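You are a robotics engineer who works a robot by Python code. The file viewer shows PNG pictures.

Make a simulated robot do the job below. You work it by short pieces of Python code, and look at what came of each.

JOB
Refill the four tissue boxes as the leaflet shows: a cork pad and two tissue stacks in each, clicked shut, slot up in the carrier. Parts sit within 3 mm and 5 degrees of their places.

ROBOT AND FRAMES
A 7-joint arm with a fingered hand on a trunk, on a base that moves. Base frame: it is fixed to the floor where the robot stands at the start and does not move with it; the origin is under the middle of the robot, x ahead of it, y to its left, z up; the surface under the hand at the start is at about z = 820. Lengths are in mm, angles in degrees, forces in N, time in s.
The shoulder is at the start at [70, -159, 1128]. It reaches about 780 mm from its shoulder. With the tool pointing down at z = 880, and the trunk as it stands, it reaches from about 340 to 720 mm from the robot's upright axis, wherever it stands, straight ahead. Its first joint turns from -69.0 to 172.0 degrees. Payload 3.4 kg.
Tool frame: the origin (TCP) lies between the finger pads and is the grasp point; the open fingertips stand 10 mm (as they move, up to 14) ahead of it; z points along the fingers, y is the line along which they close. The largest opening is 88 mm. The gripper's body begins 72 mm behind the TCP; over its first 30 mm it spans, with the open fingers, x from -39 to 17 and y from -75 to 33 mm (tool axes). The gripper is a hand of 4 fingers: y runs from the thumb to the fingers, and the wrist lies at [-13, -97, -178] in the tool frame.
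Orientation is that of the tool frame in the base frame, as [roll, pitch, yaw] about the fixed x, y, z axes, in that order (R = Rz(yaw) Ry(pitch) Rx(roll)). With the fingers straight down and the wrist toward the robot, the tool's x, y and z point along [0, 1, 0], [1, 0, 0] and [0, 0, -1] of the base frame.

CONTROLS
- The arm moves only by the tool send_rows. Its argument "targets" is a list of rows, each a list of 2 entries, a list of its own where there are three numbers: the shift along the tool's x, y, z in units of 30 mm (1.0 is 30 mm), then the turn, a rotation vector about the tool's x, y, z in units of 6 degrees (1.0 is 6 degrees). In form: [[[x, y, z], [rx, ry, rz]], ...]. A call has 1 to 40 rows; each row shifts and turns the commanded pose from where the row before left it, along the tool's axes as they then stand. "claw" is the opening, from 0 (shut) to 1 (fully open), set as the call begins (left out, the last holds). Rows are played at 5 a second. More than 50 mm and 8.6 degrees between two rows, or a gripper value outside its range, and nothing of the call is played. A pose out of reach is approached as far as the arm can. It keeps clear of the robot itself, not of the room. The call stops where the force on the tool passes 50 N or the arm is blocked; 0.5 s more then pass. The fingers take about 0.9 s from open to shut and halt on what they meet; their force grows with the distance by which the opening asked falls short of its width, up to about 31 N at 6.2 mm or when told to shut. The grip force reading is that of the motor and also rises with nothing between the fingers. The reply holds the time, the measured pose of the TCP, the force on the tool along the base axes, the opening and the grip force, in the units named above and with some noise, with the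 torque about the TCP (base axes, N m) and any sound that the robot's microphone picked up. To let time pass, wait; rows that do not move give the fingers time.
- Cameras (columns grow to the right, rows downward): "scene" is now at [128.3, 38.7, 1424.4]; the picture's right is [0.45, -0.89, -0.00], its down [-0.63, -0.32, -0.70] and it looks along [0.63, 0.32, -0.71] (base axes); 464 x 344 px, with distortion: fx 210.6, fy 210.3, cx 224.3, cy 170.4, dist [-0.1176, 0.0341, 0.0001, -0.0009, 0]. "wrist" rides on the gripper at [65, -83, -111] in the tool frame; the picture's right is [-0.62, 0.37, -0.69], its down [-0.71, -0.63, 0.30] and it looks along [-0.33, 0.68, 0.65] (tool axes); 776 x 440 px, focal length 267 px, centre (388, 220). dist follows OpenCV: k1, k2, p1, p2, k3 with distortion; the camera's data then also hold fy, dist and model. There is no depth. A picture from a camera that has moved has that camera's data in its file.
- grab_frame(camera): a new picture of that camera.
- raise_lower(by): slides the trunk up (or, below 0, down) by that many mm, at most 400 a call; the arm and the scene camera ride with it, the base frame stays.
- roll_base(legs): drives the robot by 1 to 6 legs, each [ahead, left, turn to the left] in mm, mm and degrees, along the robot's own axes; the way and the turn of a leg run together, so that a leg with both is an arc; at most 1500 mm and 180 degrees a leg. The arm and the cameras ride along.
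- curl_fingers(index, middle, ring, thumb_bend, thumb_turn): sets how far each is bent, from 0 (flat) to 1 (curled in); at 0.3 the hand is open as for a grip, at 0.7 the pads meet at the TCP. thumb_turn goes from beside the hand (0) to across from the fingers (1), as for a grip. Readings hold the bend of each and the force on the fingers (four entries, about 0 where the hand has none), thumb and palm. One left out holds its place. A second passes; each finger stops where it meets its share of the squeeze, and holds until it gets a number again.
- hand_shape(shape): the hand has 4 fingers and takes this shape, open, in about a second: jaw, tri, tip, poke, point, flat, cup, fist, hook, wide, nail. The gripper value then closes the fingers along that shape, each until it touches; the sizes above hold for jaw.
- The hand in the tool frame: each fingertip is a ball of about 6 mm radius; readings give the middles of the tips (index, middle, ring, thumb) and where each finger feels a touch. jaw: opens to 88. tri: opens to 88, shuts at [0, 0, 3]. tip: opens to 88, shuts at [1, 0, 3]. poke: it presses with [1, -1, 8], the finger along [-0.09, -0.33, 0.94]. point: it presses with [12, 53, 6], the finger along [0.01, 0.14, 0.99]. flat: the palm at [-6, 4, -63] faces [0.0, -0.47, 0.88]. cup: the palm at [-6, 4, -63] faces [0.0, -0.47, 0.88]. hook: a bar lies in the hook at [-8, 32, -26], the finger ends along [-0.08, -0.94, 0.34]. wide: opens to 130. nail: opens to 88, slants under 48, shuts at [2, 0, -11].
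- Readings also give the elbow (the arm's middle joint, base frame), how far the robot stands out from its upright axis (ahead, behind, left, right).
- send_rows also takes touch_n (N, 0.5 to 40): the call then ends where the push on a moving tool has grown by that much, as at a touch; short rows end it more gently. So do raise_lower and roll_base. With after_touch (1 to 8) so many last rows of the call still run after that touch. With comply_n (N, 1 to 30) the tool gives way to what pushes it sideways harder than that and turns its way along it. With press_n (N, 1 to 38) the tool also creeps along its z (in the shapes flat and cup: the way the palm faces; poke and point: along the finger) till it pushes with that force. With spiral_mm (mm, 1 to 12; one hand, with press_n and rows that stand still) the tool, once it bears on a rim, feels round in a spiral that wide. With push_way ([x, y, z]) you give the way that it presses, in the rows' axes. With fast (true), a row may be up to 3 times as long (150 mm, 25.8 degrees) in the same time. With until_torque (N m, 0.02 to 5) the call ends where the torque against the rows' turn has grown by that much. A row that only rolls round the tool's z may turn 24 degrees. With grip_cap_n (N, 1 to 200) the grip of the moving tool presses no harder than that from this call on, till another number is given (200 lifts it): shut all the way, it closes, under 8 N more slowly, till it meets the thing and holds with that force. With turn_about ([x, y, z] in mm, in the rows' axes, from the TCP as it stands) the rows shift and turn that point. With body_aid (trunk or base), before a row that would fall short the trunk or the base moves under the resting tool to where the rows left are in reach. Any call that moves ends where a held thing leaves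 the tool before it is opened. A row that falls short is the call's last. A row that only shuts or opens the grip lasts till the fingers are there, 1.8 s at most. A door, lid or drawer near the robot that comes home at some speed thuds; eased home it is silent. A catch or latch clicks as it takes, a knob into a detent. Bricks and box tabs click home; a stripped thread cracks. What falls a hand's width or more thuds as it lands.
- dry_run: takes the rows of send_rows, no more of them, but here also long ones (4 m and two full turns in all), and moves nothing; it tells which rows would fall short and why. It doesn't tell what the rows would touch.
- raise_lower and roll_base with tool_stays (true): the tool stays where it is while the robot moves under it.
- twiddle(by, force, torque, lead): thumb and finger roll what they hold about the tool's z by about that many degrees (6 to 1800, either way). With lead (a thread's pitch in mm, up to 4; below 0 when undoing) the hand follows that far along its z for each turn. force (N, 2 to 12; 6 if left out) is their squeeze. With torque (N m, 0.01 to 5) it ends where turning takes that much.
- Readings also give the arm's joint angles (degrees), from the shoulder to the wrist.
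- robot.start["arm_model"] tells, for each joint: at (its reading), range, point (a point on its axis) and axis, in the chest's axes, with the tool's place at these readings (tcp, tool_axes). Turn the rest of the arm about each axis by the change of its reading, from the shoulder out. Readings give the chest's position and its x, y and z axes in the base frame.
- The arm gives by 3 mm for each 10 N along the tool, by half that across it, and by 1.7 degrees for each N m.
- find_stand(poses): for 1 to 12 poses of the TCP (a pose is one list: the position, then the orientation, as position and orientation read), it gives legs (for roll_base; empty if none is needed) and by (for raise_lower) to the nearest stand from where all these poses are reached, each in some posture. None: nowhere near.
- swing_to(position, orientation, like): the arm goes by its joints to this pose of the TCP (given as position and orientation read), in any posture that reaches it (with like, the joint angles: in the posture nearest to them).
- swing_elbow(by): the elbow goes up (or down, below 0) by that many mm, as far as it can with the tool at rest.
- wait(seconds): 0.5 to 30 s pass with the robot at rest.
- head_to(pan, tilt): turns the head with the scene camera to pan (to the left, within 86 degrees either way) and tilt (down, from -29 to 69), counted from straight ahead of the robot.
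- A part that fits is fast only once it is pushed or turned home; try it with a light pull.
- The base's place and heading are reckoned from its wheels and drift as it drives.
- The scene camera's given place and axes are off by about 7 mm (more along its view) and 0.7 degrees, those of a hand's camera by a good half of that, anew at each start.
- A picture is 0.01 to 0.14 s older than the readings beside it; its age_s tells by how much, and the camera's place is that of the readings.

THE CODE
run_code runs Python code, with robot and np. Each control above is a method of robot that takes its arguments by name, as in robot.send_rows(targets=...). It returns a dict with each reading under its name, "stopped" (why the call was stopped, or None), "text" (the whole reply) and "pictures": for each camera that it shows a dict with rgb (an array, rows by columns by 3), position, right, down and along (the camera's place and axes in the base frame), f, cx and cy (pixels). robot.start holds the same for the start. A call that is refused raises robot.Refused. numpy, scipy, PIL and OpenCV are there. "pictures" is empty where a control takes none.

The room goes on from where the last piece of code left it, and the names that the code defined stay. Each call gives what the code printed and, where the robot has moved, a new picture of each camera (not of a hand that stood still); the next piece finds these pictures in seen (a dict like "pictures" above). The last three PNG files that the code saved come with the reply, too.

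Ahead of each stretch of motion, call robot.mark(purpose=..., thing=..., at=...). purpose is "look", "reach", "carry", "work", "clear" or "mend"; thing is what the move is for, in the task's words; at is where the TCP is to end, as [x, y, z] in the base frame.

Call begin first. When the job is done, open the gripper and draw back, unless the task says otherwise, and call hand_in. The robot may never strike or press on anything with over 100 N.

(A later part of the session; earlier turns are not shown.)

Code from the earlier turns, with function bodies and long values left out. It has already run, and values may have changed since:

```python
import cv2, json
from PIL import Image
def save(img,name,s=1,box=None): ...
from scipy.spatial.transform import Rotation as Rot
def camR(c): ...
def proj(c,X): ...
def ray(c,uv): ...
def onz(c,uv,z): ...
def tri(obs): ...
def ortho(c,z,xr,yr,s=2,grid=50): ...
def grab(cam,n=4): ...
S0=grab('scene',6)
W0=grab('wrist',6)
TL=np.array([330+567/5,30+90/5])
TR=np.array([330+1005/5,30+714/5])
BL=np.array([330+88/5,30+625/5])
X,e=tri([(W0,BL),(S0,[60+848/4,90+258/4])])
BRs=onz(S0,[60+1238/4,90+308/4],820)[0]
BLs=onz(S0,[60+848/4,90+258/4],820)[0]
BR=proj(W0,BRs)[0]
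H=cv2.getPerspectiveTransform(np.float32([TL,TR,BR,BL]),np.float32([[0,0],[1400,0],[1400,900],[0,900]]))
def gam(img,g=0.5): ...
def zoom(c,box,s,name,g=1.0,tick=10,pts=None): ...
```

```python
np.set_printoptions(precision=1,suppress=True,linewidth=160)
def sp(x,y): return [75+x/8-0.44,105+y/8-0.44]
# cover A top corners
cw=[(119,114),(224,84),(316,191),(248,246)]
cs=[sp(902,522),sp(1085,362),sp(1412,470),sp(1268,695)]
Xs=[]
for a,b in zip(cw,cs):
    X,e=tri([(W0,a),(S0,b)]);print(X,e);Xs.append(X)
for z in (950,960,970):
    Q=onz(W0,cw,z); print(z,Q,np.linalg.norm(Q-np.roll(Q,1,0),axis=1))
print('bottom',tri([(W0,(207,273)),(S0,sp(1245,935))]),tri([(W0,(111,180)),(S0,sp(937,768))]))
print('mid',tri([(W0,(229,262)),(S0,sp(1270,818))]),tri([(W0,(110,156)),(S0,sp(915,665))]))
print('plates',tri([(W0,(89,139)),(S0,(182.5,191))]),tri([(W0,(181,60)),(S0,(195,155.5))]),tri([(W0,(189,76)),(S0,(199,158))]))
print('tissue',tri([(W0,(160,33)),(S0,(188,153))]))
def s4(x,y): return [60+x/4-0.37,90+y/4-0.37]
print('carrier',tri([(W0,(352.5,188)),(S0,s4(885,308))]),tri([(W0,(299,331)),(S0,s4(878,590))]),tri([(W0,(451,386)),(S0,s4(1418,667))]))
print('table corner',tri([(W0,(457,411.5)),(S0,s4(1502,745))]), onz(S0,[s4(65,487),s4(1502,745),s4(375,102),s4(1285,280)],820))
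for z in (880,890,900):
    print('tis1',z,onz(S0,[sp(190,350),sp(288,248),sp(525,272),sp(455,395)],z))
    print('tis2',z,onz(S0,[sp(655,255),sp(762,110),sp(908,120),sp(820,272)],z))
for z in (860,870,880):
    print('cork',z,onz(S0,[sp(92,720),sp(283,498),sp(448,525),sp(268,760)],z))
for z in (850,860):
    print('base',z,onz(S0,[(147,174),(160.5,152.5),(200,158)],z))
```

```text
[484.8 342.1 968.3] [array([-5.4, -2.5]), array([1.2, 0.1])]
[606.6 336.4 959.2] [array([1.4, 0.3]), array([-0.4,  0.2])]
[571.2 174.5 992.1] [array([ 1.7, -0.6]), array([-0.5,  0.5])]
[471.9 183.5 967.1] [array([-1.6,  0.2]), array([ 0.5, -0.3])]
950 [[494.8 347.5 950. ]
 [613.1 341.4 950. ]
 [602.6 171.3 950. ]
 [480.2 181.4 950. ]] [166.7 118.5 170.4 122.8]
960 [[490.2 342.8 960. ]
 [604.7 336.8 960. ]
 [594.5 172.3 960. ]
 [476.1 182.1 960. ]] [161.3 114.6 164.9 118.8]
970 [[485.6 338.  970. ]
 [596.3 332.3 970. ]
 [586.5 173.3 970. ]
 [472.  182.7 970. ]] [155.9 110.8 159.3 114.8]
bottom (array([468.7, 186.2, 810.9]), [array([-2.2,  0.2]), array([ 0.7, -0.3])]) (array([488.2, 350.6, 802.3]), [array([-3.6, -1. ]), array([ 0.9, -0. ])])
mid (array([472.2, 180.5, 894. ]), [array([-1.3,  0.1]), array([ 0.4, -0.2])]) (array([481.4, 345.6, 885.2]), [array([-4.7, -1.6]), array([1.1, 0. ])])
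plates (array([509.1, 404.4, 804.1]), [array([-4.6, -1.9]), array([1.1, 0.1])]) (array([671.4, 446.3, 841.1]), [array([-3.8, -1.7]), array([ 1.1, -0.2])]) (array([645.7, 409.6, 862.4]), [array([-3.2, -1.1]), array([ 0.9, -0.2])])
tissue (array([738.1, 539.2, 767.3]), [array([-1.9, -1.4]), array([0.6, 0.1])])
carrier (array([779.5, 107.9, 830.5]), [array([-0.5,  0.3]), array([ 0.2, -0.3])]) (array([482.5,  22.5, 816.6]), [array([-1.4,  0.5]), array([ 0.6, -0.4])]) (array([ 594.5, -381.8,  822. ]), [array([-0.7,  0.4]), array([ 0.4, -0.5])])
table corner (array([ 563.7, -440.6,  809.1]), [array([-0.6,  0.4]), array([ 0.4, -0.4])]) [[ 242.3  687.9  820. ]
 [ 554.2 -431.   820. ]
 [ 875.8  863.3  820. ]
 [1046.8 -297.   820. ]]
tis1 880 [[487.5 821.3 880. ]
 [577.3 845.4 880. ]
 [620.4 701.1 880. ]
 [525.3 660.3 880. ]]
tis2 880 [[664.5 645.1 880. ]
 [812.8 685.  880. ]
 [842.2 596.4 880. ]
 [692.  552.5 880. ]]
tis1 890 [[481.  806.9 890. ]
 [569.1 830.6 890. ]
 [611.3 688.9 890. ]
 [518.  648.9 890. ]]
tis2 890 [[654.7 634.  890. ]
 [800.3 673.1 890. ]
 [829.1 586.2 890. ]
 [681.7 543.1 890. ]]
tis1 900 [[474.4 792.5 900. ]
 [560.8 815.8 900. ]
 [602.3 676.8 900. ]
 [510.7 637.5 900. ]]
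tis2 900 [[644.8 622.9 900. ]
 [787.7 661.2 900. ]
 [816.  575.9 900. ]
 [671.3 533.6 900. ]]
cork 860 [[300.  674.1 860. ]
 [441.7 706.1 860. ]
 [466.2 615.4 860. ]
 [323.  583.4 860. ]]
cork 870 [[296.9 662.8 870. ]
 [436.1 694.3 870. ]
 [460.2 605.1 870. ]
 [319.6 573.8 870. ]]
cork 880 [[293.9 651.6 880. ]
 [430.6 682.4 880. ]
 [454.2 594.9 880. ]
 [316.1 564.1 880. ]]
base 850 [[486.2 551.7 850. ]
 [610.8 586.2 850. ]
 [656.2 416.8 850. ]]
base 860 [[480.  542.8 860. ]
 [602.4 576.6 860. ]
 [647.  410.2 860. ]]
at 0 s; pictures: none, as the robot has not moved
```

```python
import time
save(gam(S0['rgb'],0.55),'a.png',3.3)
TH=np.radians(15.6)
def uv(X): 
    X=np.atleast_2d(X); return np.c_[X[:,0]*np.cos(TH)+X[:,1]*np.sin(TH),-X[:,0]*np.sin(TH)+X[:,1]*np.cos(TH),X[:,2]]
def onu(c,px,u):
    D=ray(c,px); n=np.array([np.cos(TH),np.sin(TH),0]); t=(u-c['position']@n)/(D@n); return c['position']+D*t[:,None]
print('foot',uv(onz(S0,[(147.5,275),(327,311),(140,322),(150,312)],0)))
for u in (418,450,480):
    print(u,uv(onu(S0,[s4(225,565),s4(1265,770),s4(295,665),s4(1150,835),s4(350,735)],u)))
Image.fromarray(ortho(dict(W0,rgb=gam(W0['rgb'],0.5)),200,(50,450),(-100,400),2)).save('b.png')
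Image.fromarray(ortho(dict(S0,rgb=gam(S0['rgb'],0.5)),200,(-300,600),(-500,1100),1,100)).save('c.png')
```

```text
foot [[ 472.6  584.     0. ]
 [ 474.3 -557.2    0. ]
 [ 210.6  515.7    0. ]
 [ 272.9  479.5    0. ]]
418 [[ 418.   468.   734.8]
 [ 418.  -457.3  703. ]
 [ 418.   479.4  499.6]
 [ 418.  -455.3  486. ]
 [ 418.   482.8  261.4]]
450 [[ 450.   520.4  657.1]
 [ 450.  -509.1  621.7]
 [ 450.   533.1  395.4]
 [ 450.  -506.9  380.2]
 [ 450.   536.9  130.4]]
480 [[ 480.   569.6  584.2]
 [ 480.  -557.7  545.5]
 [ 480.   583.4  297.7]
 [ 480.  -555.3  281.1]
 [ 480.   587.6    7.5]]
at 0 s; pictures: a.png, b.png, c.png
```

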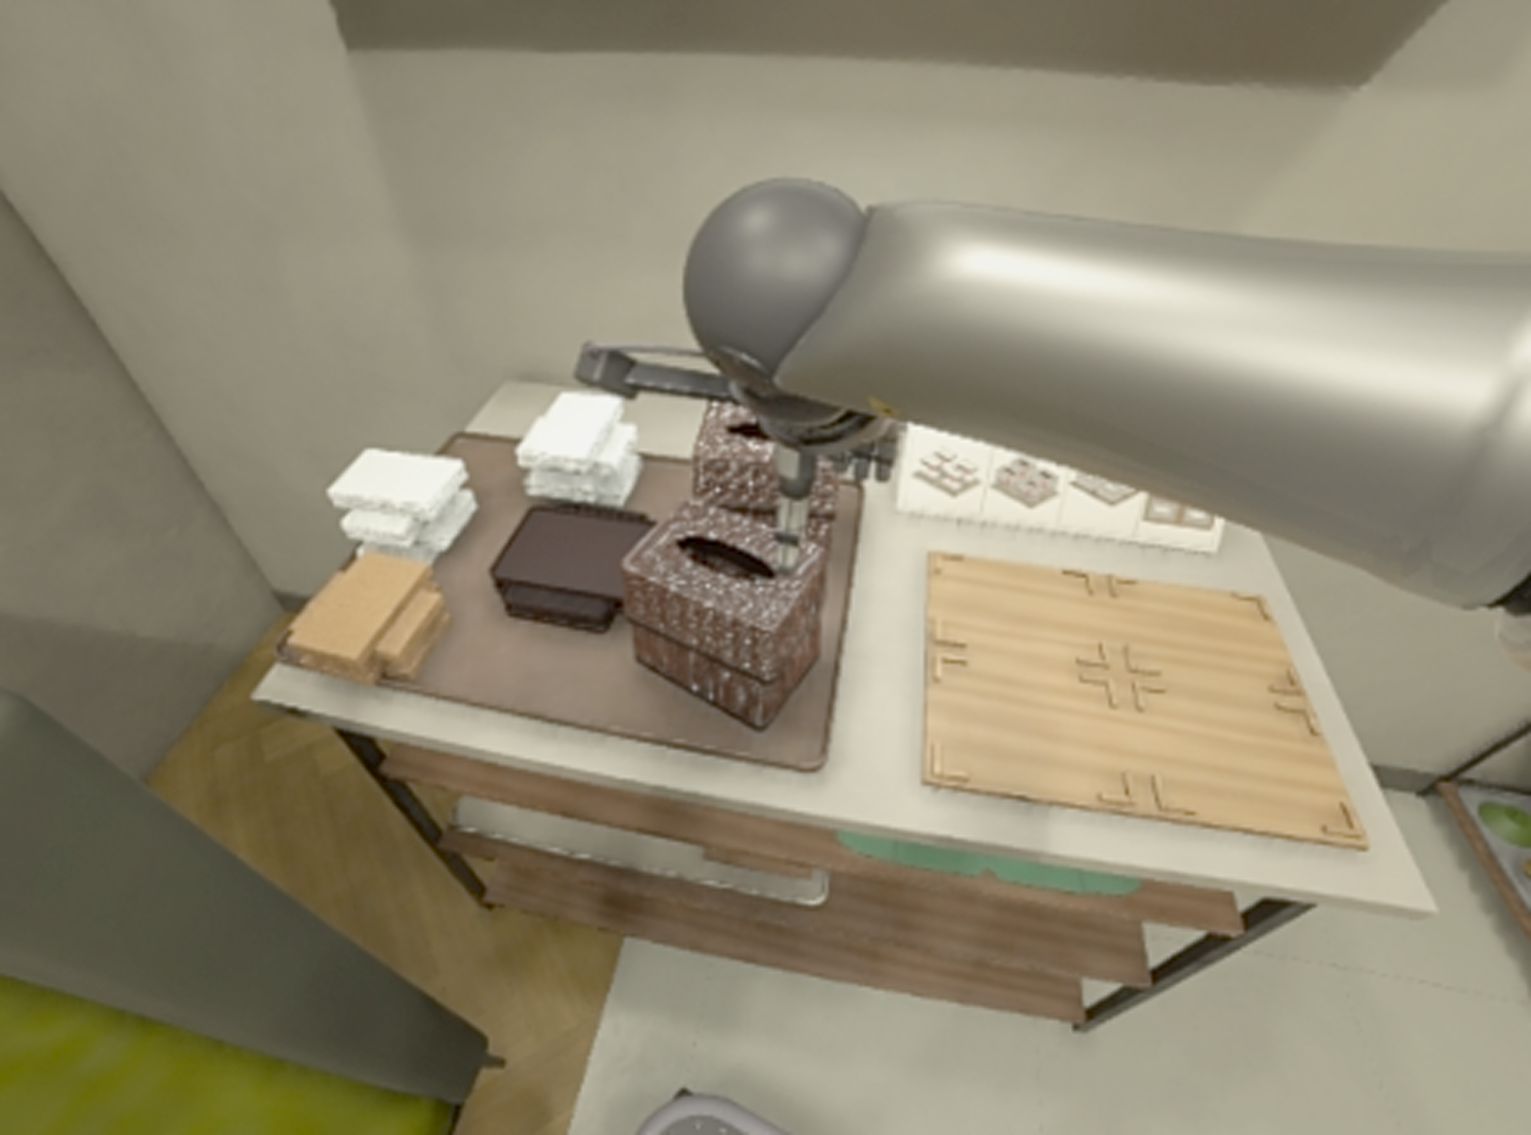

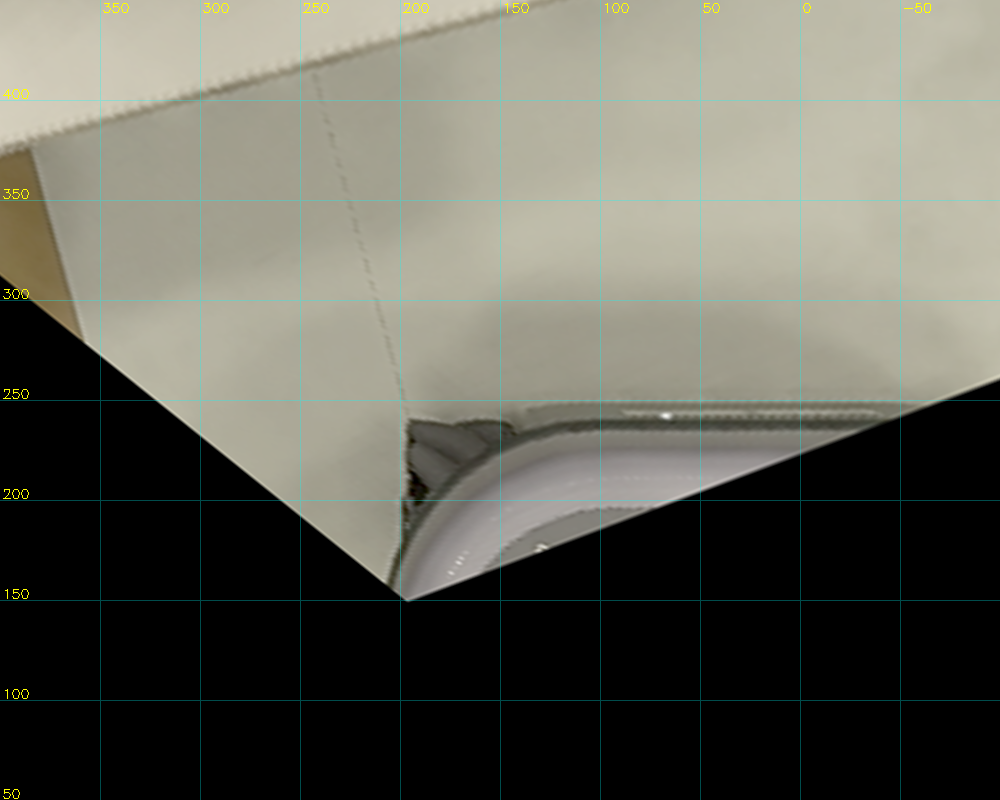

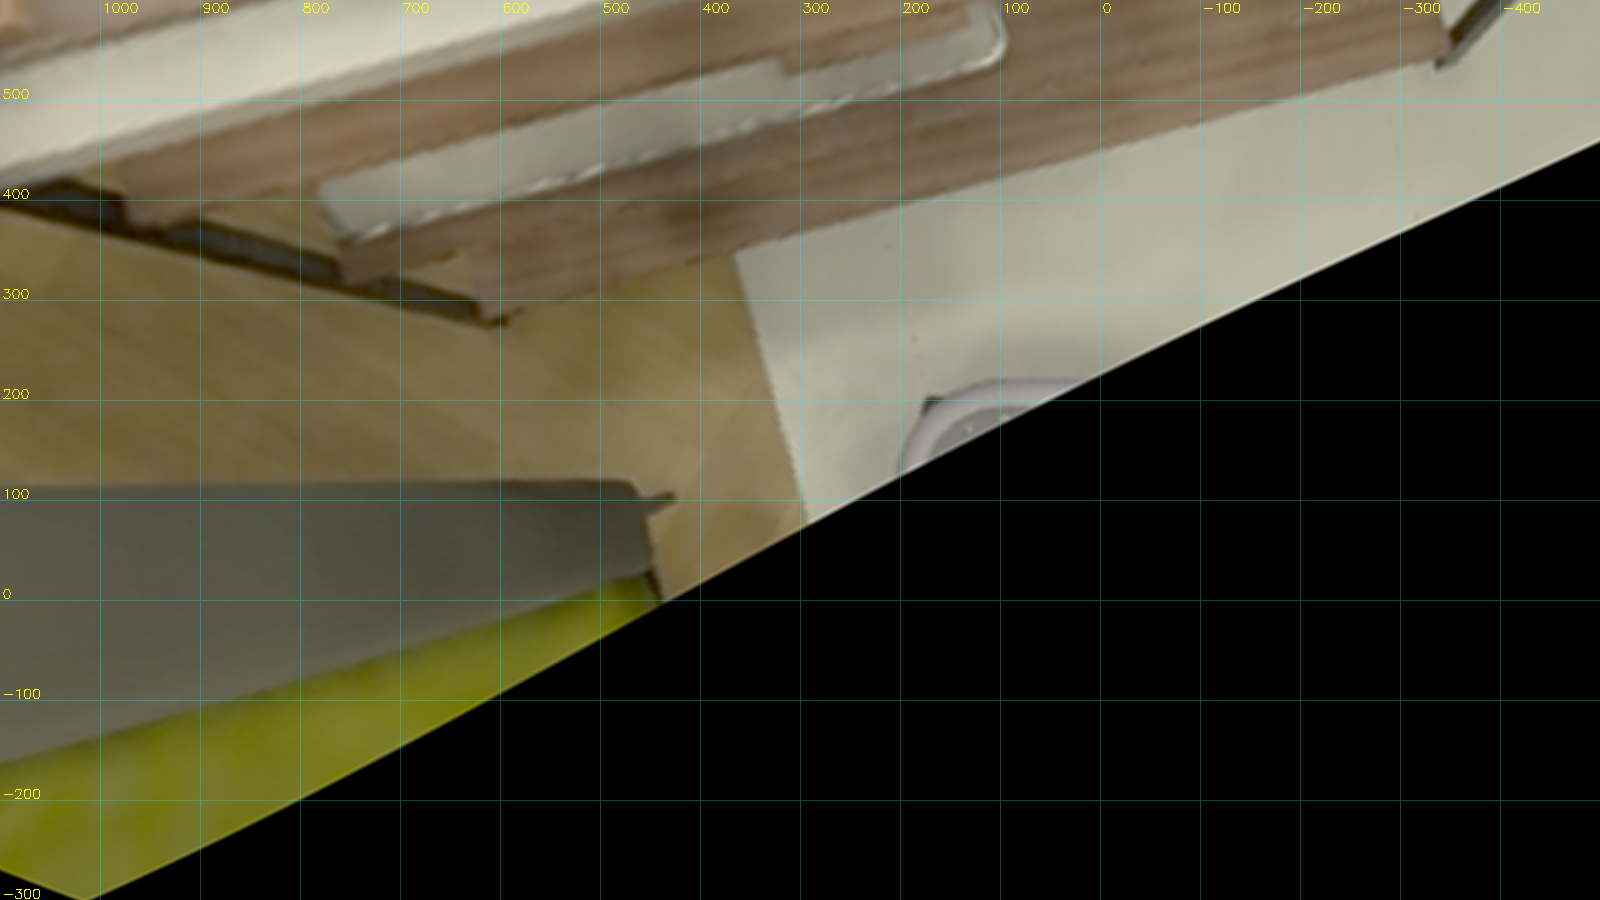

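```python
AM=robot.start['arm_model']
q0=np.array(AM['at']);QR=np.array(AM['range']);PT=np.array(AM['point']);AX=np.array(AM['axis']);AX/=np.linalg.norm(AX,axis=1,keepdims=True)
TCP0=np.array(AM['tcp']);RT0=np.array(AM['tool_axes']).T
def rod(a,t):
    K=np.array([[0,-a[2],a[1]],[a[2],0,-a[0]],[-a[1],a[0],0]]);return np.eye(3)+np.sin(t)*K+(1-np.cos(t))*K@K
def fk(q,full=False):
    R=np.eye(3);t=np.zeros(3);ps=[];ax=[]
    for i in range(7):
        ps.append(R@PT[i]+t);ax.append(R@AX[i])
        Ri=rod(AX[i],np.radians(q[i]-q0[i]));ti=PT[i]-Ri@PT[i]
        t=R@ti+t;R=R@Ri
    p=R@TCP0+t;Rt=R@RT0
    return (p,Rt,np.array(ps),np.array(ax)) if full else (p,Rt)
def ik(p,R,q,n=60,m=3):
    q=np.array(q,float)
    for it in range(n):
        pp,RR,ps,ax=fk(q,True)
        e=np.r_[p-pp,200*Rot.from_matrix(R@RR.T).as_rotvec()]
        if np.linalg.norm(e)<0.3:break
        J=np.r_[np.cross(ax,pp-ps).T,200*ax.T]
        act=np.ones(7,bool)
        for k in range(3):
            Ja=J*act
            dq=np.degrees(Ja.T@np.linalg.solve(Ja@Ja.T+100*np.eye(6),e))
            bad=((q<=QR[:,0]+m+1e-6)&(dq<0))|((q>=QR[:,1]-m-1e-6)&(dq>0))
            if not (bad&act).any():break
            act&=~bad
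        dq*=min(1,15/max(1e-9,abs(dq).max()))
        q=np.clip(q+dq,QR[:,0]+m,QR[:,1]-m)
    return q,np.linalg.norm(e)
def Rz(a): return Rot.from_euler('z',a,degrees=True).as_matrix()
RD=np.array([[0,1,0],[1,0,0],[0,0,-1.]]).T
def Rtool(h): return Rz(h)@RD   # h: heading of tool y
poses={'base0':(673,308,850,0),'base90':(673,308,835,90),'cork90':(520,500,875,90),'cork0':(520,500,835,0),
't1_0':(690,535,900,0),'t1_90':(690,535,835,90),'t2_90':(840,370,900,90),'t2_90b':(850,372,855,90),'t2_0':(850,372,835,0),
'covA':(584,104,960,-19),'covB':(789,91,960,0),'NL':(554,-221,835,0),'NR':(554,-411,835,0),'FL':(694,-221,835,0),'FR':(694,-411,835,0),'FRhi':(694,-411,980,0)}
def test(u,v,h,cz,verbose=True,names=None):
    out={}
    for k,(a,b,z,yaw) in poses.items():
        if names and k not in names: continue
        p=Rz(-h)@np.array([a-u,b-v,z-cz]);R=Rtool(yaw-h)
        best=None
        for qi in (q0,[110,40,70,60,100,70,-90],[90,90,60,50,90,70,-60],[90,20,70,50,100,50,0]):
            q,e=ik(p,R,qi)
            if best is None or e<best[1]-0.3:best=(q,e)
            if e<0.5:break
        w=p+R@np.array([-13,-97,-178]);d=np.linalg.norm(w-PT[1])
        out[k]=(best[1],d,best[0])
        if verbose: print(k,round(best[1],1),round(d),best[0].round())
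    return out
test(160,90,60,1060);print()
test(170,90,35,1060);
```

```text
base0 0.2 333 [148.  60.  14. 121.  64.  71. -64.]
base90 0.0 384 [ 98.  94.  74. 108. 100.  47. 159.]
cork90 0.1 388 [ 122.   48.   48.  107.   88.   34. -150.]
cork0 0.2 428 [123.  11.  35.  95.  93.  68. -48.]
t1_0 0.1 521 [116.  21.  38.  61.  94.  69. -85.]
t1_90 0.0 524 [100.  43.  60.  60. 125.  40. 153.]
t2_90 10.7 559 [ 93.  41.  77.   5. 135.  79. 110.]
t2_90b 3.3 570 [ 87.  41.  77.   5. 140.  74. 107.]
t2_0 0.2 512 [116.  48.  31.  65.  84.  52. -97.]
covA 44.1 182 [ 52. 129. 141. 141.  91.  95. -80.]
covB 0.0 368 [ 140.  116.   72.  112.   50.  100. -136.]
NL 0.0 333 [ 167.   53. -129.  121.  102.  -70. -139.]
NR 0.0 513 [  50.  135.   16.   65.   60.  -58. -110.]
FL 0.0 407 [ 167.   51. -111.  101.  -83.   50.   62.]
FR 0.3 563 [ 127.  108. -144.   35.  -32.   84.  101.]
FRhi 123.1 570 [  87.  144.  109.   64.   70.   70. -169.]

base0 0.0 393 [127.  21.  36. 105.  78.  59. -63.]
base90 0.0 427 [104.  51.  63.  96. 111.  38. 158.]
cork90 0.0 457 [ 108.   13.   66.   86.   98.   36. -162.]
cork0 0.0 500 [116. -20.  47.  70.  99.  70. -62.]
t1_0 11.4 590 [  92.  -20.   89.   14.   56.   76. -108.]
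t1_90 10.7 585 [ 85. -11.  76.   5. 129.  57. 132.]
t2_90 22.9 601 [ 93.  18.  77.  20. 134.  67. 120.]
t2_90b 32.4 611 [ 87.  11.  79.   5. 137.  68. 112.]
t2_0 0.1 566 [  96.    7.   47.   31.   96.   55. -114.]
covA 14.5 224 [167.  57.  29. 141.  90.  90. -62.]
covB 0.0 390 [ 151.   69.   32.  106.   74.   70. -111.]
NL 16.5 276 [ -33.  144.   91.  132.  107.  -64. -147.]
NR 0.3 449 [  16.  131.   65.   89.   61.  -45. -117.]
FL 0.0 367 [ 123.  138.   73.  112.   63.   68. -169.]
FR 58.3 510 [  77.  130.   79.   87.   82.   30. -169.]
FRhi 86.1 517 [  66.  135.  111.   86.   93.   51. -169.]
at 0 s; pictures: none, as the robot has not moved
```

```python
QR_full=QR.copy()
QR=QR_full.copy(); QR[2,0]=-40;QR[4,0]=-20;QR[5,0]=10;QR[6,1]=70; QR[0,0]=0; QR[3,0]=8
seeds=(q0,[110,40,70,60,100,70,-90],[70,60,30,70,90,60,-90],[80,10,20,70,100,60,-20],[70,70,50,70,100,70,-150])
def reach(p,R):
    w=p+R@np.array([-13,-97,-178])
    if np.linalg.norm(w-PT[1])>590: return None
    for s in seeds:
        q,e=ik(p,R,s,40,4)
        if e<0.6: return q
    return None
t0=time.time()
ys=range(500,-801,-100)
for phi in (-120,-90,-60,-30,0,30,60,90):
    print('phi',phi,' y:',list(ys))
    for x in range(750,99,-100):
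        print(x,' '.join('#' if reach(np.array([x,y,-230.]),Rtool(phi)) is not None else '.' for y in ys))
print(time.time()-t0)
```

```text
phi -120  y: [500, 400, 300, 200, 100, 0, -100, -200, -300, -400, -500, -600, -700, -800]
750 . . . . . . . . . . . . . .
650 . . . . . . . . . . . . . .
550 . . . . . . # # # # . . . .
450 . . . . # # # # # # # # . .
350 . . . . # # # # # # # # # .
250 . . . . # # # . . # # # # .
150 . . . . # # . . . . # # # #
phi -90  y: [500, 400, 300, 200, 100, 0, -100, -200, -300, -400, -500, -600, -700, -800]
750 . . . . . . . . . . . . . .
650 . . . . . . . # # . . . . .
550 . . . . . # # # # # # . . .
450 . . . . # # # # # # # # . .
350 . . . . # # # # # # # # # .
250 . . . . # # . . . . # # # #
150 . . . . . # . . . . # # # #
phi -60  y: [500, 400, 300, 200, 100, 0, -100, -200, -300, -400, -500, -600, -700, -800]
750 . . . . . . . . . . . . . .
650 . . . . . # # # # # . . . .
550 . . . . # # # # # # # # . .
450 . . . . # # # # # # # # # .
350 . . . . # # # . . # # # # .
250 . . . . # # . . . . # # # .
150 . . . . . . . . . . . # # .
phi -30  y: [500, 400, 300, 200, 100, 0, -100, -200, -300, -400, -500, -600, -700, -800]
750 . . . . . . . . . . . . . .
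650 . . . . . # # # # # . . . .
550 . . . . # # # # # # # . . .
450 . . . # # # # # # # # # . .
350 . . . # # # . . . # # # . .
250 . . . . # . . . . . # . . .
150 . . . . . . . . . . . . . .
phi 0  y: [500, 400, 300, 200, 100, 0, -100, -200, -300, -400, -500, -600, -700, -800]
750 . . . . . . . . . . . . . .
650 . . . . # # # # # . . . . .
550 . . . # # # # # # . . . . .
450 . . . # # # # # # # . . . .
350 . . . # # . . . . # . . . .
250 . . . # # . . . . . . . . .
150 . . . . . . . . . . . . . .
phi 30  y: [500, 400, 300, 200, 100, 0, -100, -200, -300, -400, -500, -600, -700, -800]
750 . . . . . . . . . . . . . .
650 . . . . # # . . . . . . . .
550 . . . # # # # . . . . . . .
450 . . # # # # # # . . . . . .
350 . . # # # . . . . . . . . .
250 . . . # . . . . . . . . . .
150 . . . . . . . . . . . . . .
phi 60  y: [500, 400, 300, 200, 100, 0, -100, -200, -300, -400, -500, -600, -700, -800]
750 . . . . . . . . . . . . . .
650 . . . . . . . . . . . . . .
550 . . . . . . . . . . . . . .
450 . . # # # # . . . . . . . .
350 . . # # # # . . . . . . . .
250 . . # # . . . . . . . . . .
150 . . . # . . . . . . . . . .
phi 90  y: [500, 400, 300, 200, 100, 0, -100, -200, -300, -400, -500, -600, -700, -800]
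750 . . . . . . . . . . . . . .
650 . . . . . . . . . . . . . .
550 . . . . . . . . . . . . . .
450 . . . . . . . . . # . . . .
350 . . . . . . . . . # # . . .
250 . . # # # . . . . . . # . .
150 . . # # . . . . . . . . . .
47.52501463890076
at 0 s; pictures: none, as the robot has not moved
```

```python
robot.mark(purpose='look',thing='floor space beside the table',at=[436.7,137.5,1147.7])
r=robot.head_to(pan=78,tilt=58); S1=grab('scene',3)
r=robot.head_to(pan=-50,tilt=60); S2=grab('scene',3)
print(r['text'])
save(gam(S1['rgb'],0.6),'a.png',3);save(gam(S2['rgb'],0.6),'b.png',3)
```

```text
scene pos sd [0. 0. 0.]
scene pos sd [0. 0. 0.]
time: 4.1
position: [436.9, 137.2, 1147.9]
orientation: [180.0, -0.2, 89.9]
wrist_force: [-0.5, 0.4, -0.4]
ft_torque: [0.0, -0.01, -0.01]
finger_gap: 87.4
finger_force: 0.1
shape: jaw
bend: [0.3, 0.3, 0.3, 0.3, 0.97]
finger forces: [0.1, 0.1, 0.0, 0.0, 0.0, 0.0]
fingertips: [[5.4, 48.5, 1.8], [-9.6, 50.3, 3.2], [-22.7, 50.2, 0.2], [-1.0, -50.5, 0.9]]
joint angles: [143.1, 4.5, 72.6, 92.0, 106.1, 73.9, -97.2]
elbow: [246.7, -150.5, 1344.3]
trunk travel left (down, up): [-750.0, 90.0]
robot x, y, heading: [-1.0, 4.3, 0.2]
stands out: [501.0, 225.0, 221.0, 222.0]
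chest position: [0.7, -0.3, 1127.1]
chest axes: [[1.0, 0.0, -0.0004], [0.0, 1.0, 0.0004], [0.0004, -0.0004, 1.0]]
head pan, tilt: [-49.9, 60.1]
at 4 s; pictures: scene, wrist, a.png, b.png
```

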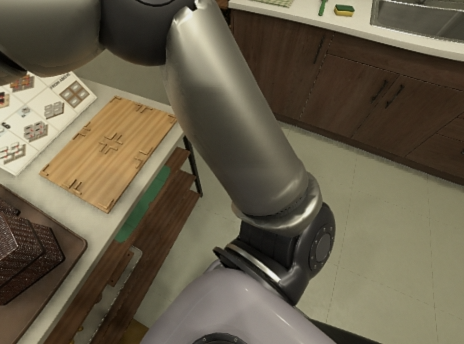

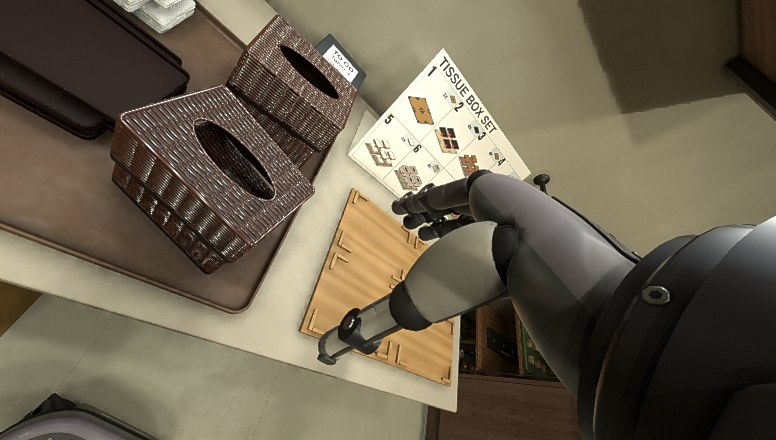

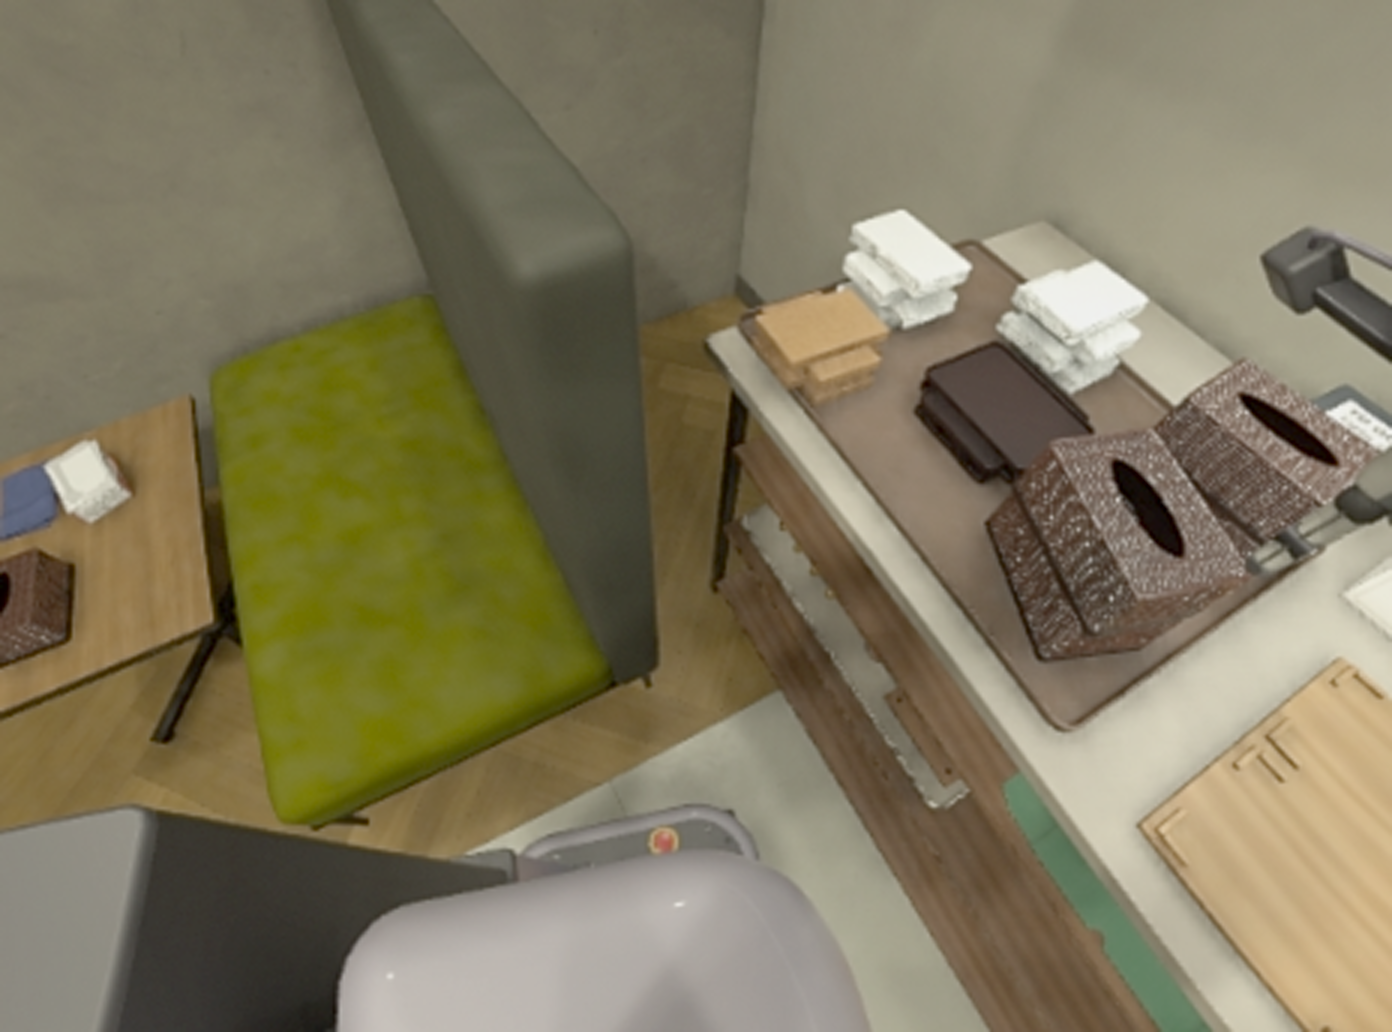

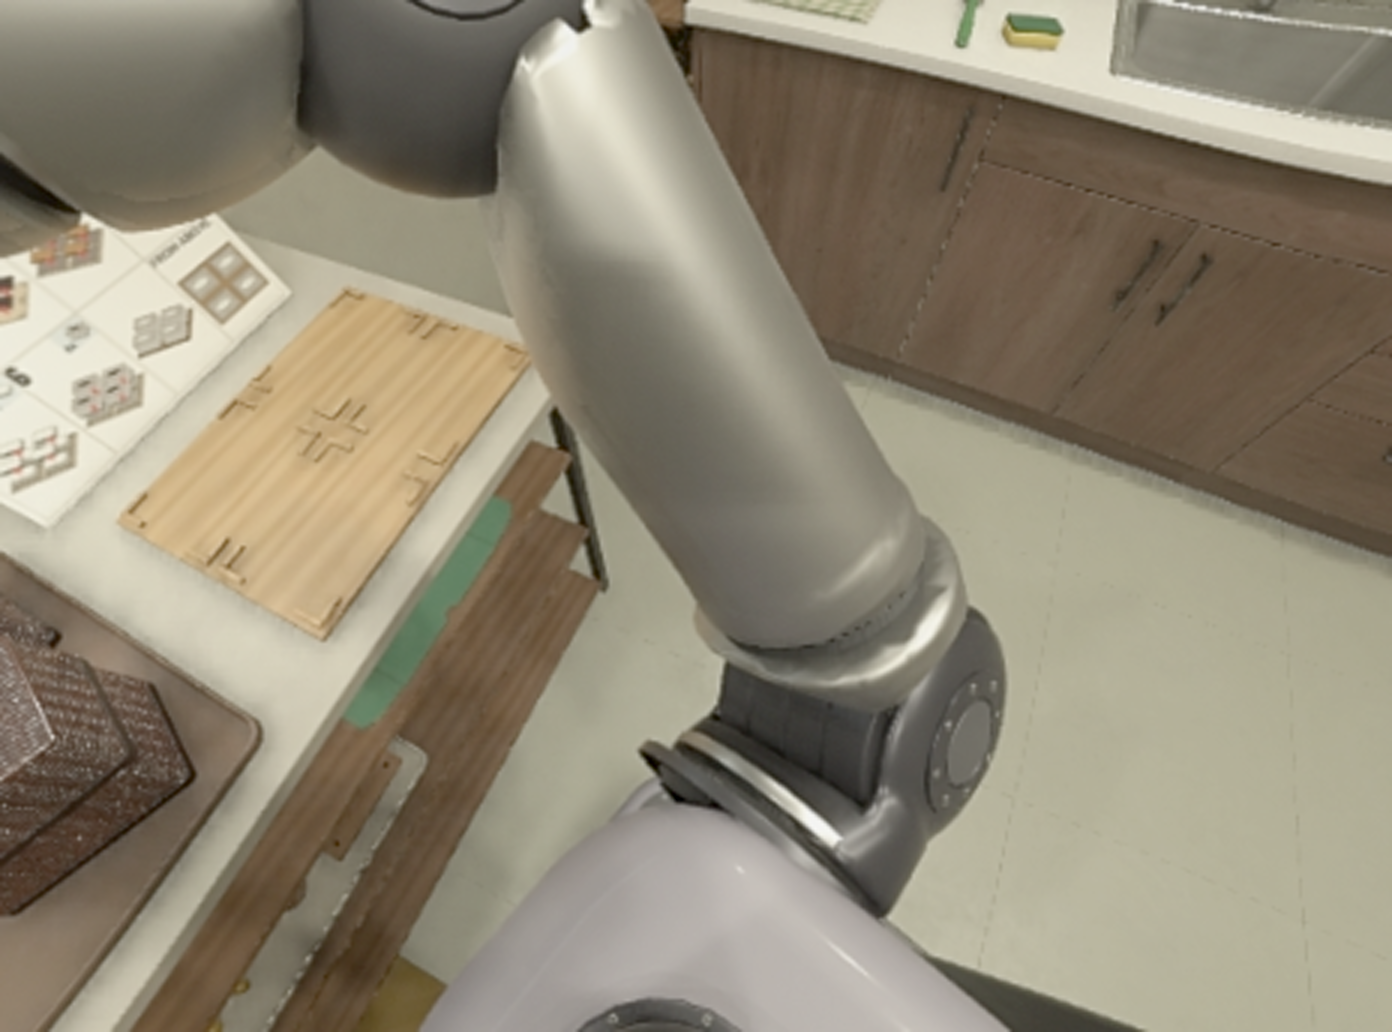

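```python
print(S1['position'],S2['position'])
f3=lambda x,y:[x/3-0.33,y/3-0.33]
print('feet',uv(onz(S1,[f3(649,686),f3(366,821),f3(716,591)],0)),uv(onz(S2,[f3(603,590)],0)))
for z in (100,200,300,400):
    print(z,uv(onz(S1,[f3(657,667),f3(612,686),f3(312,826)],z)).ravel())
for z in (400,450,500):
    print('seat',z,uv(onz(S1,[f3(600,660),f3(280,812),f3(210,375),f3(432,296)],z)).ravel())
for z in (950,1000,1050,1100,1150):
    print('top',z,uv(onz(S1,[f3(632,240),f3(520,278)],z)).ravel())
X,e=tri([(S1,f3(657,667)),(S0,(147.5,314))]);print(uv(X),e)
X,e=tri([(S1,f3(632,240)),(S0,(5,209))]);print(uv(X),e)
print('table',uv(onz(S1,[f3(705,340),f3(1045,222)],820)))
zoom(S1,(235,60,395,175),9,'a.png',0.9,10)
zoom(S2,(0,60,110,180),9,'b.png',1.3,10)
```

```text
[  66.    71.1 1406.5] [  96.1  -54.6 1403.8]
feet [[ 225.5  445.2    0. ]
 [-434.5  452.6    0. ]
 [ 475.8  580.4    0. ]] [[ 477.4 -546.3    0. ]]
100 [ 249.   446.2  100.   146.5  452.9  100.  -499.2  461.5  100. ]
200 [ 236.2  416.   200.   141.6  422.2  200.  -454.7  430.1  200. ]
300 [ 223.5  385.7  300.   136.7  391.4  300.  -410.1  398.6  300. ]
400 [ 210.8  355.4  400.   131.8  360.6  400.  -365.6  367.2  400. ]
seat 400 [ 132.7  409.5  400.  -407.5  408.8  400.  -410.6 1448.7  400.   137.3 1448.8  400. ]
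seat 450 [ 130.3  391.7  450.  -383.1  391.   450.  -386.1 1379.2  450.   134.6 1379.3  450. ]
seat 500 [ 127.8  373.8  500.  -358.8  373.2  500.  -361.6 1309.8  500.   131.8 1309.9  500. ]
top 950 [350.1 669.1 950.  206.2 665.  950. ]
top 1000 [ 320.8  601.4 1000.   192.7  597.7 1000. ]
top 1050 [ 291.5  533.7 1050.   179.2  530.4 1050. ]
top 1100 [ 262.2  465.9 1100.   165.6  463.1 1100. ]
top 1150 [ 232.9  398.2 1150.   152.1  395.9 1150. ]
[[240.  421.3 191.8]] [array([ 0.2, -0.6]), array([0.3, 0.7])]
[[ 247.   430.6 1127.8]] [array([-0. , -0.7]), array([0.7, 0.6])]
table [[ 415.5  596.3  820. ]
 [1073.5  595.4  820. ]]
at 4 s; pictures: a.png, b.png
```

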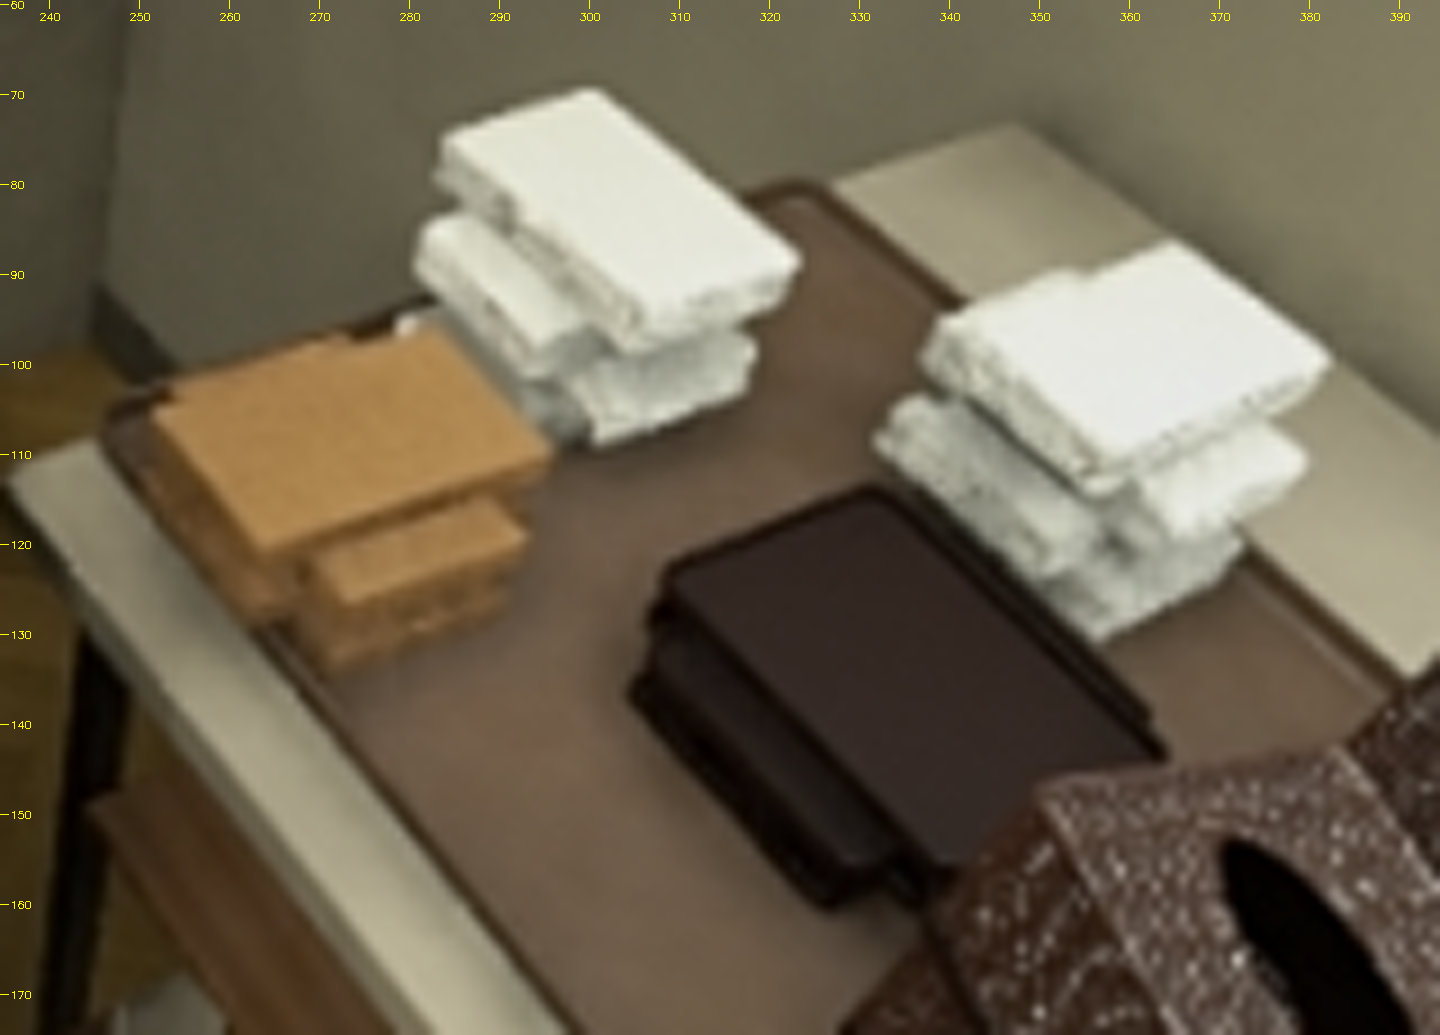

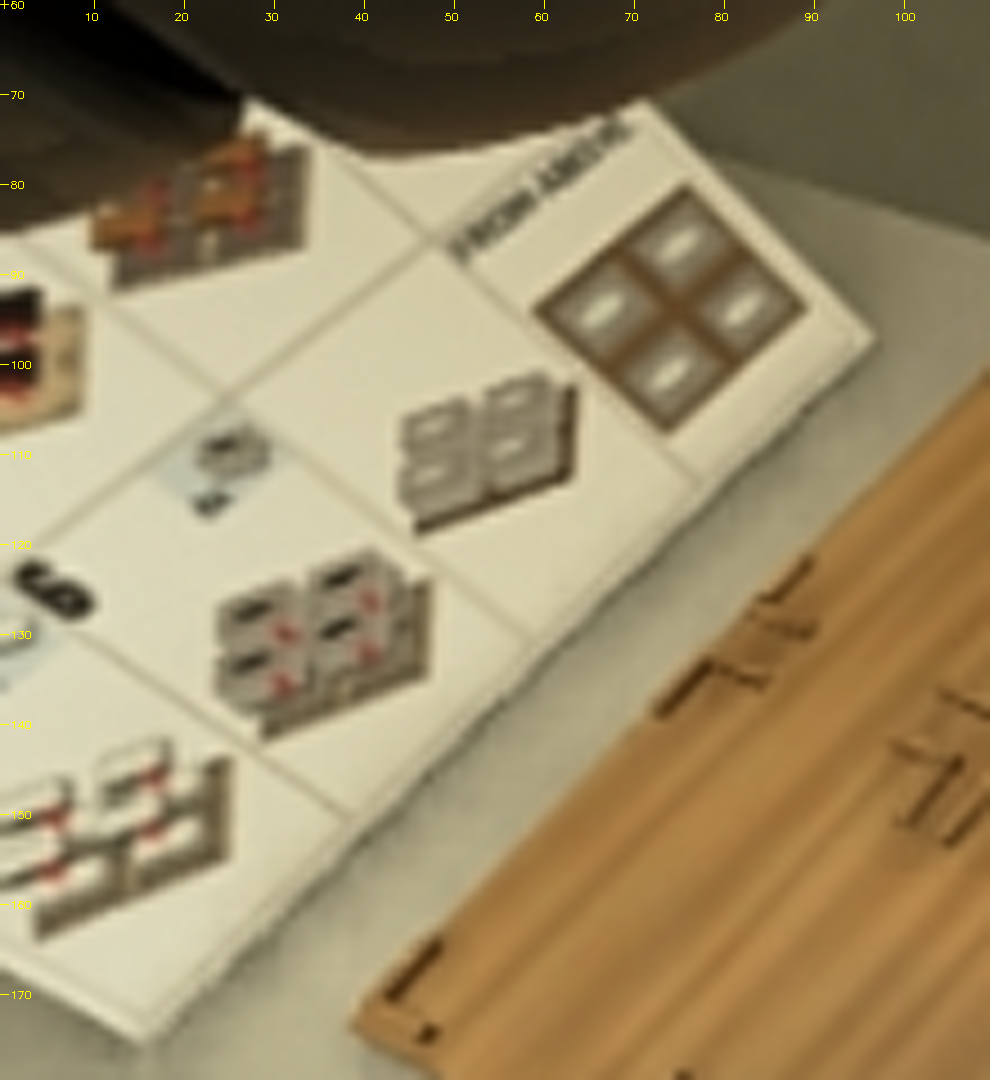

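```python
QR=QR_full.copy()
QM=QR.mean(1);QH=(QR[:,1]-QR[:,0])/2
def ikc(p,R,q,n=40,m=3,k0=1.0):
    q=np.array(q,float)
    for it in range(n):
        pp,RR,ps,ax=fk(q,True)
        e=np.r_[p-pp,200*Rot.from_matrix(R@RR.T).as_rotvec()]
        J=np.r_[np.cross(ax,pp-ps).T,200*ax.T]
        s=(q-QM)/QH; g=-s**7*25*k0
        if it>=n-12 or it>14: g=g*0
        if np.linalg.norm(e)<0.3 and it>14:break
        act=np.ones(7,bool)
        for k in range(3):
            Ja=J*act
            Jp=Ja.T@np.linalg.inv(Ja@Ja.T+60*np.eye(6))
            dq=np.degrees(Jp@e)+(np.eye(7)-Jp@Ja)@(g*act)
            bad=((q<=QR[:,0]+m+1e-6)&(dq<0))|((q>=QR[:,1]-m-1e-6)&(dq>0))
            if not (bad&act).any():break
            act&=~bad
        dq*=min(1,12/max(1e-9,abs(dq).max()))
        q=np.clip(q+dq,QR[:,0]+m,QR[:,1]-m)
    return q,np.linalg.norm(e)
from collections import deque
def bfs(zrel,phi,start,qs):
    G={};R=Rtool(phi)
    q,e=ikc(np.array([start[0],start[1],zrel]),R,qs,80)
    if e>0.6: print('start fails');return G
    G[start]=q;dq=deque([start])
    while dq:
        a=dq.popleft()
        for d in ((50,0),(-50,0),(0,50),(0,-50)):
            b=(a[0]+d[0],a[1]+d[1])
            if b in G or b[0]<-400 or b[1]>400: continue
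            p=np.array([b[0],b[1],zrel]);w=p+R@np.array([-13,-97,-178])
            if np.linalg.norm(w-PT[1])>580 or np.hypot(*b)<300: continue
            q,e=ikc(p,R,G[a],30)
            if e<0.6 and abs(q-G[a]).max()<45: G[b]=q;dq.append(b)
    return G
t0=time.time()
maps={}
for phi in (0,-90,-180):
    qs=q0.copy()
    for ph in np.linspace(0,phi,7): qs,e=ikc(np.array([450,-300,-260.]),Rtool(ph),qs,50)
    G=bfs(-260,phi,(450,-300),qs);maps[phi]=G
    print('phi',phi,'y from 300 to -850 step 50')
    for x in range(750,-401,-50):
        s=' '.join('#' if (x,y) in G else '.' for y in range(300,-851,-50))
        if '#' in s: print('%4d'%x,s)
print(time.time()-t0)
print(uv(onz(S1,[(356.5,130.5),(301,109),(271,134.5),(326,160.5)],823)),uv(onz(W0,[(160,33),(89,139)],823)))
```

```text
phi 0 y from 300 to -850 step 50
 700 . . . . . # # # # # # # . . . . . . . . . . . .
 650 . . . # # # # # # # # # # # # . . . . . . . . .
 600 . . # # # # # # # # # # # # # # # . . . . . . .
 550 . . # # # # # # # # # # # # # # # # . . . . . .
 500 . # # # # # # # # # # # # # # # # # # . . . . .
 450 . # # # # # # # # # # # # # # # # # # . . . . .
 400 . # # # # # # # # # # # # # # # # # # # . . . .
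 350 . # # # # # # . . . . . # # # # # # # # . . . .
 300 . # # # # # . . . . . . . # # # # # # # . . . .
 250 . . # . . . . . . . . . . . # # # # # # # . . .
 200 . . . . . . . . . . . . . . # # # # # # # . . .
 150 . . . . . . . . . . . . . . # # # # # # # . . .
 100 . . . . . . . . . . . . . . # # # # # # # . . .
  50 . . . . . . . . . . . . . . # # # # # # # . . .
   0 . . . . . . . . . . . . . . # # # # # # . . . .
 -50 . . . . . . . . . . . . . . # # # # # # . . . .
-100 . . . . . . . . . . . . . . # # # # # . . . . .
-150 . . . . . . . . . . . . . . # # # # # . . . . .
-200 . . . . . . . . . . . . . . # # # # . . . . . .
-250 . . . . . . . . . . . . . . # # # . . . . . . .
-300 . . . . . . . . . . . . . . # # . . . . . . . .
phi -90 y from 300 to -850 step 50
 650 . . . . . . . . . . . # # . . . . . . . . . . .
 600 . . . . . . . # # # # # # # # # . . . . . . . .
 550 . . . . . # # # # # # # # # # # # # . . . . . .
 500 . . . . # # # # # # # # # # # # # # # . . . . .
 450 . . . . # # # # # # # # # # # # # # # # . . . .
 400 . . . . # # # # # # # # # # # # # # # # # . . .
 350 . . . # # # # # # # # # # # # # # # # # # # . .
 300 . . . # # # # # # # . . . # # # # # # # # # . .
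 250 . . . . . . . . . . . . . . . # # # # # # # . .
 200 . . . . . . . . . . . . . . . . # # # # # # # .
 150 . . . . . . . . . . . . . . . . # # # # # # # .
 100 . . . . . . . . . . . . . . . . # # # # # # # .
  50 . . . . . . . . . . . . . . . . # # # # # # # .
   0 . . . . . . . . . . . . . . . . # # # # # # # .
 -50 . . . . . . . . . . . . . . . # # # # # # # # .
-100 . . . . . . . . . . . . . . # # # # # # # # . .
-150 . . . . . . . . . . . . # # # # # # # # # # . .
-200 . . . . . . . . . . . # # # # # # # # # # # . .
-250 . . . . . . . . . . # # # # # # # # # # # . . .
-300 . . . . . . . . . # # # # # # # # # # # . . . .
-350 . . . . . . . . . . # # # # # # # # # . . . . .
-400 . . . . . . . . . . . # # # # # # # . . . . . .
phi -180 y from 300 to -850 step 50
 500 . . . . . . # # # # # # # # . . . . . . . . . .
 450 . . . . # # # # # # # # # # # # . . . . . . . .
 400 . . . # # # # # # # # # # # # # # . . . . . . .
 350 . . # # # # # # # # # # # # # # # # . . . . . .
 300 . . # # # # # # # # # # # # # # # # # . . . . .
 250 . . # . . . . . . . # # # # # # # # # # . . . .
 200 . . . . . . . . . . . # # # # # # # # # . . . .
 150 . . . . . . . . . . . . . # # # # # # # # . . .
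 100 . . . . . . . . . . . . . . # # # # # # # . . .
  50 . . . . . . . . . . . . . . # # # # # # # . . .
   0 . . . . . . . . . . . . . . # # # # # # # . . .
 -50 . . . . . . . . . . . . . . # # # # # # # . . .
-100 . . . . . . . . . . . . . . # # # # # # # . . .
-150 . . . . . . . . . . . . . . # # # # # # # . . .
-200 . . . . . . . . . . . . . # # # # # # # # . . .
-250 . . . . . . . . . . . # # # # # # # # # . . . .
-300 . . . . . . . # # # # # # # # # # # # # . . . .
-350 . . . . . . . # # # # # # # # # # # # . . . . .
-400 . . . . . . . . # # # # # # # # # # # . . . . .
15.429752111434937
[[797.5 296.2 823. ]
 [671.1 491.5 823. ]
 [477.5 432.2 823. ]
 [582.8 245.7 823. ]] [[803.7 293.1 823. ]
 [591.3 242.2 823. ]]
at 4 s; pictures: none, as the robot has not moved
```

```python
# table frame: X_table = Rz(-th) X_odo + t
FR_={'th':15.6,'t':np.zeros(3)}
def o2t(X,F=None):
    F=F or FR_; return np.asarray(X,float)@Rz(-F['th']).T+F['t']
def t2o(X,F=None):
    F=F or FR_; return (np.asarray(X,float)-F['t'])@Rz(F['th']).T
def camT(c,F=None):
    F=F or FR_; d=dict(c); d['position']=o2t(c['position'],F)
    for k in ('right','down','along'): d[k]=Rz(-F['th'])@c[k]
    return d
def show(c,z,xr,yr,s,name,g=1.0,grid=20):
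    Image.fromarray(ortho(dict(c,rgb=gam(c['rgb'],g)),z,xr,yr,s,grid)).save(name)
show(camT(W0),860,(560,780),(190,430),5,'a.png',0.5)
show(camT(W0),828,(450,800),(-550,-90),3,'b.png')
show(camT(S0),828,(450,800),(-550,-90),3,'c.png')
```

```text
at 4 s; pictures: a.png, b.png, c.png
```

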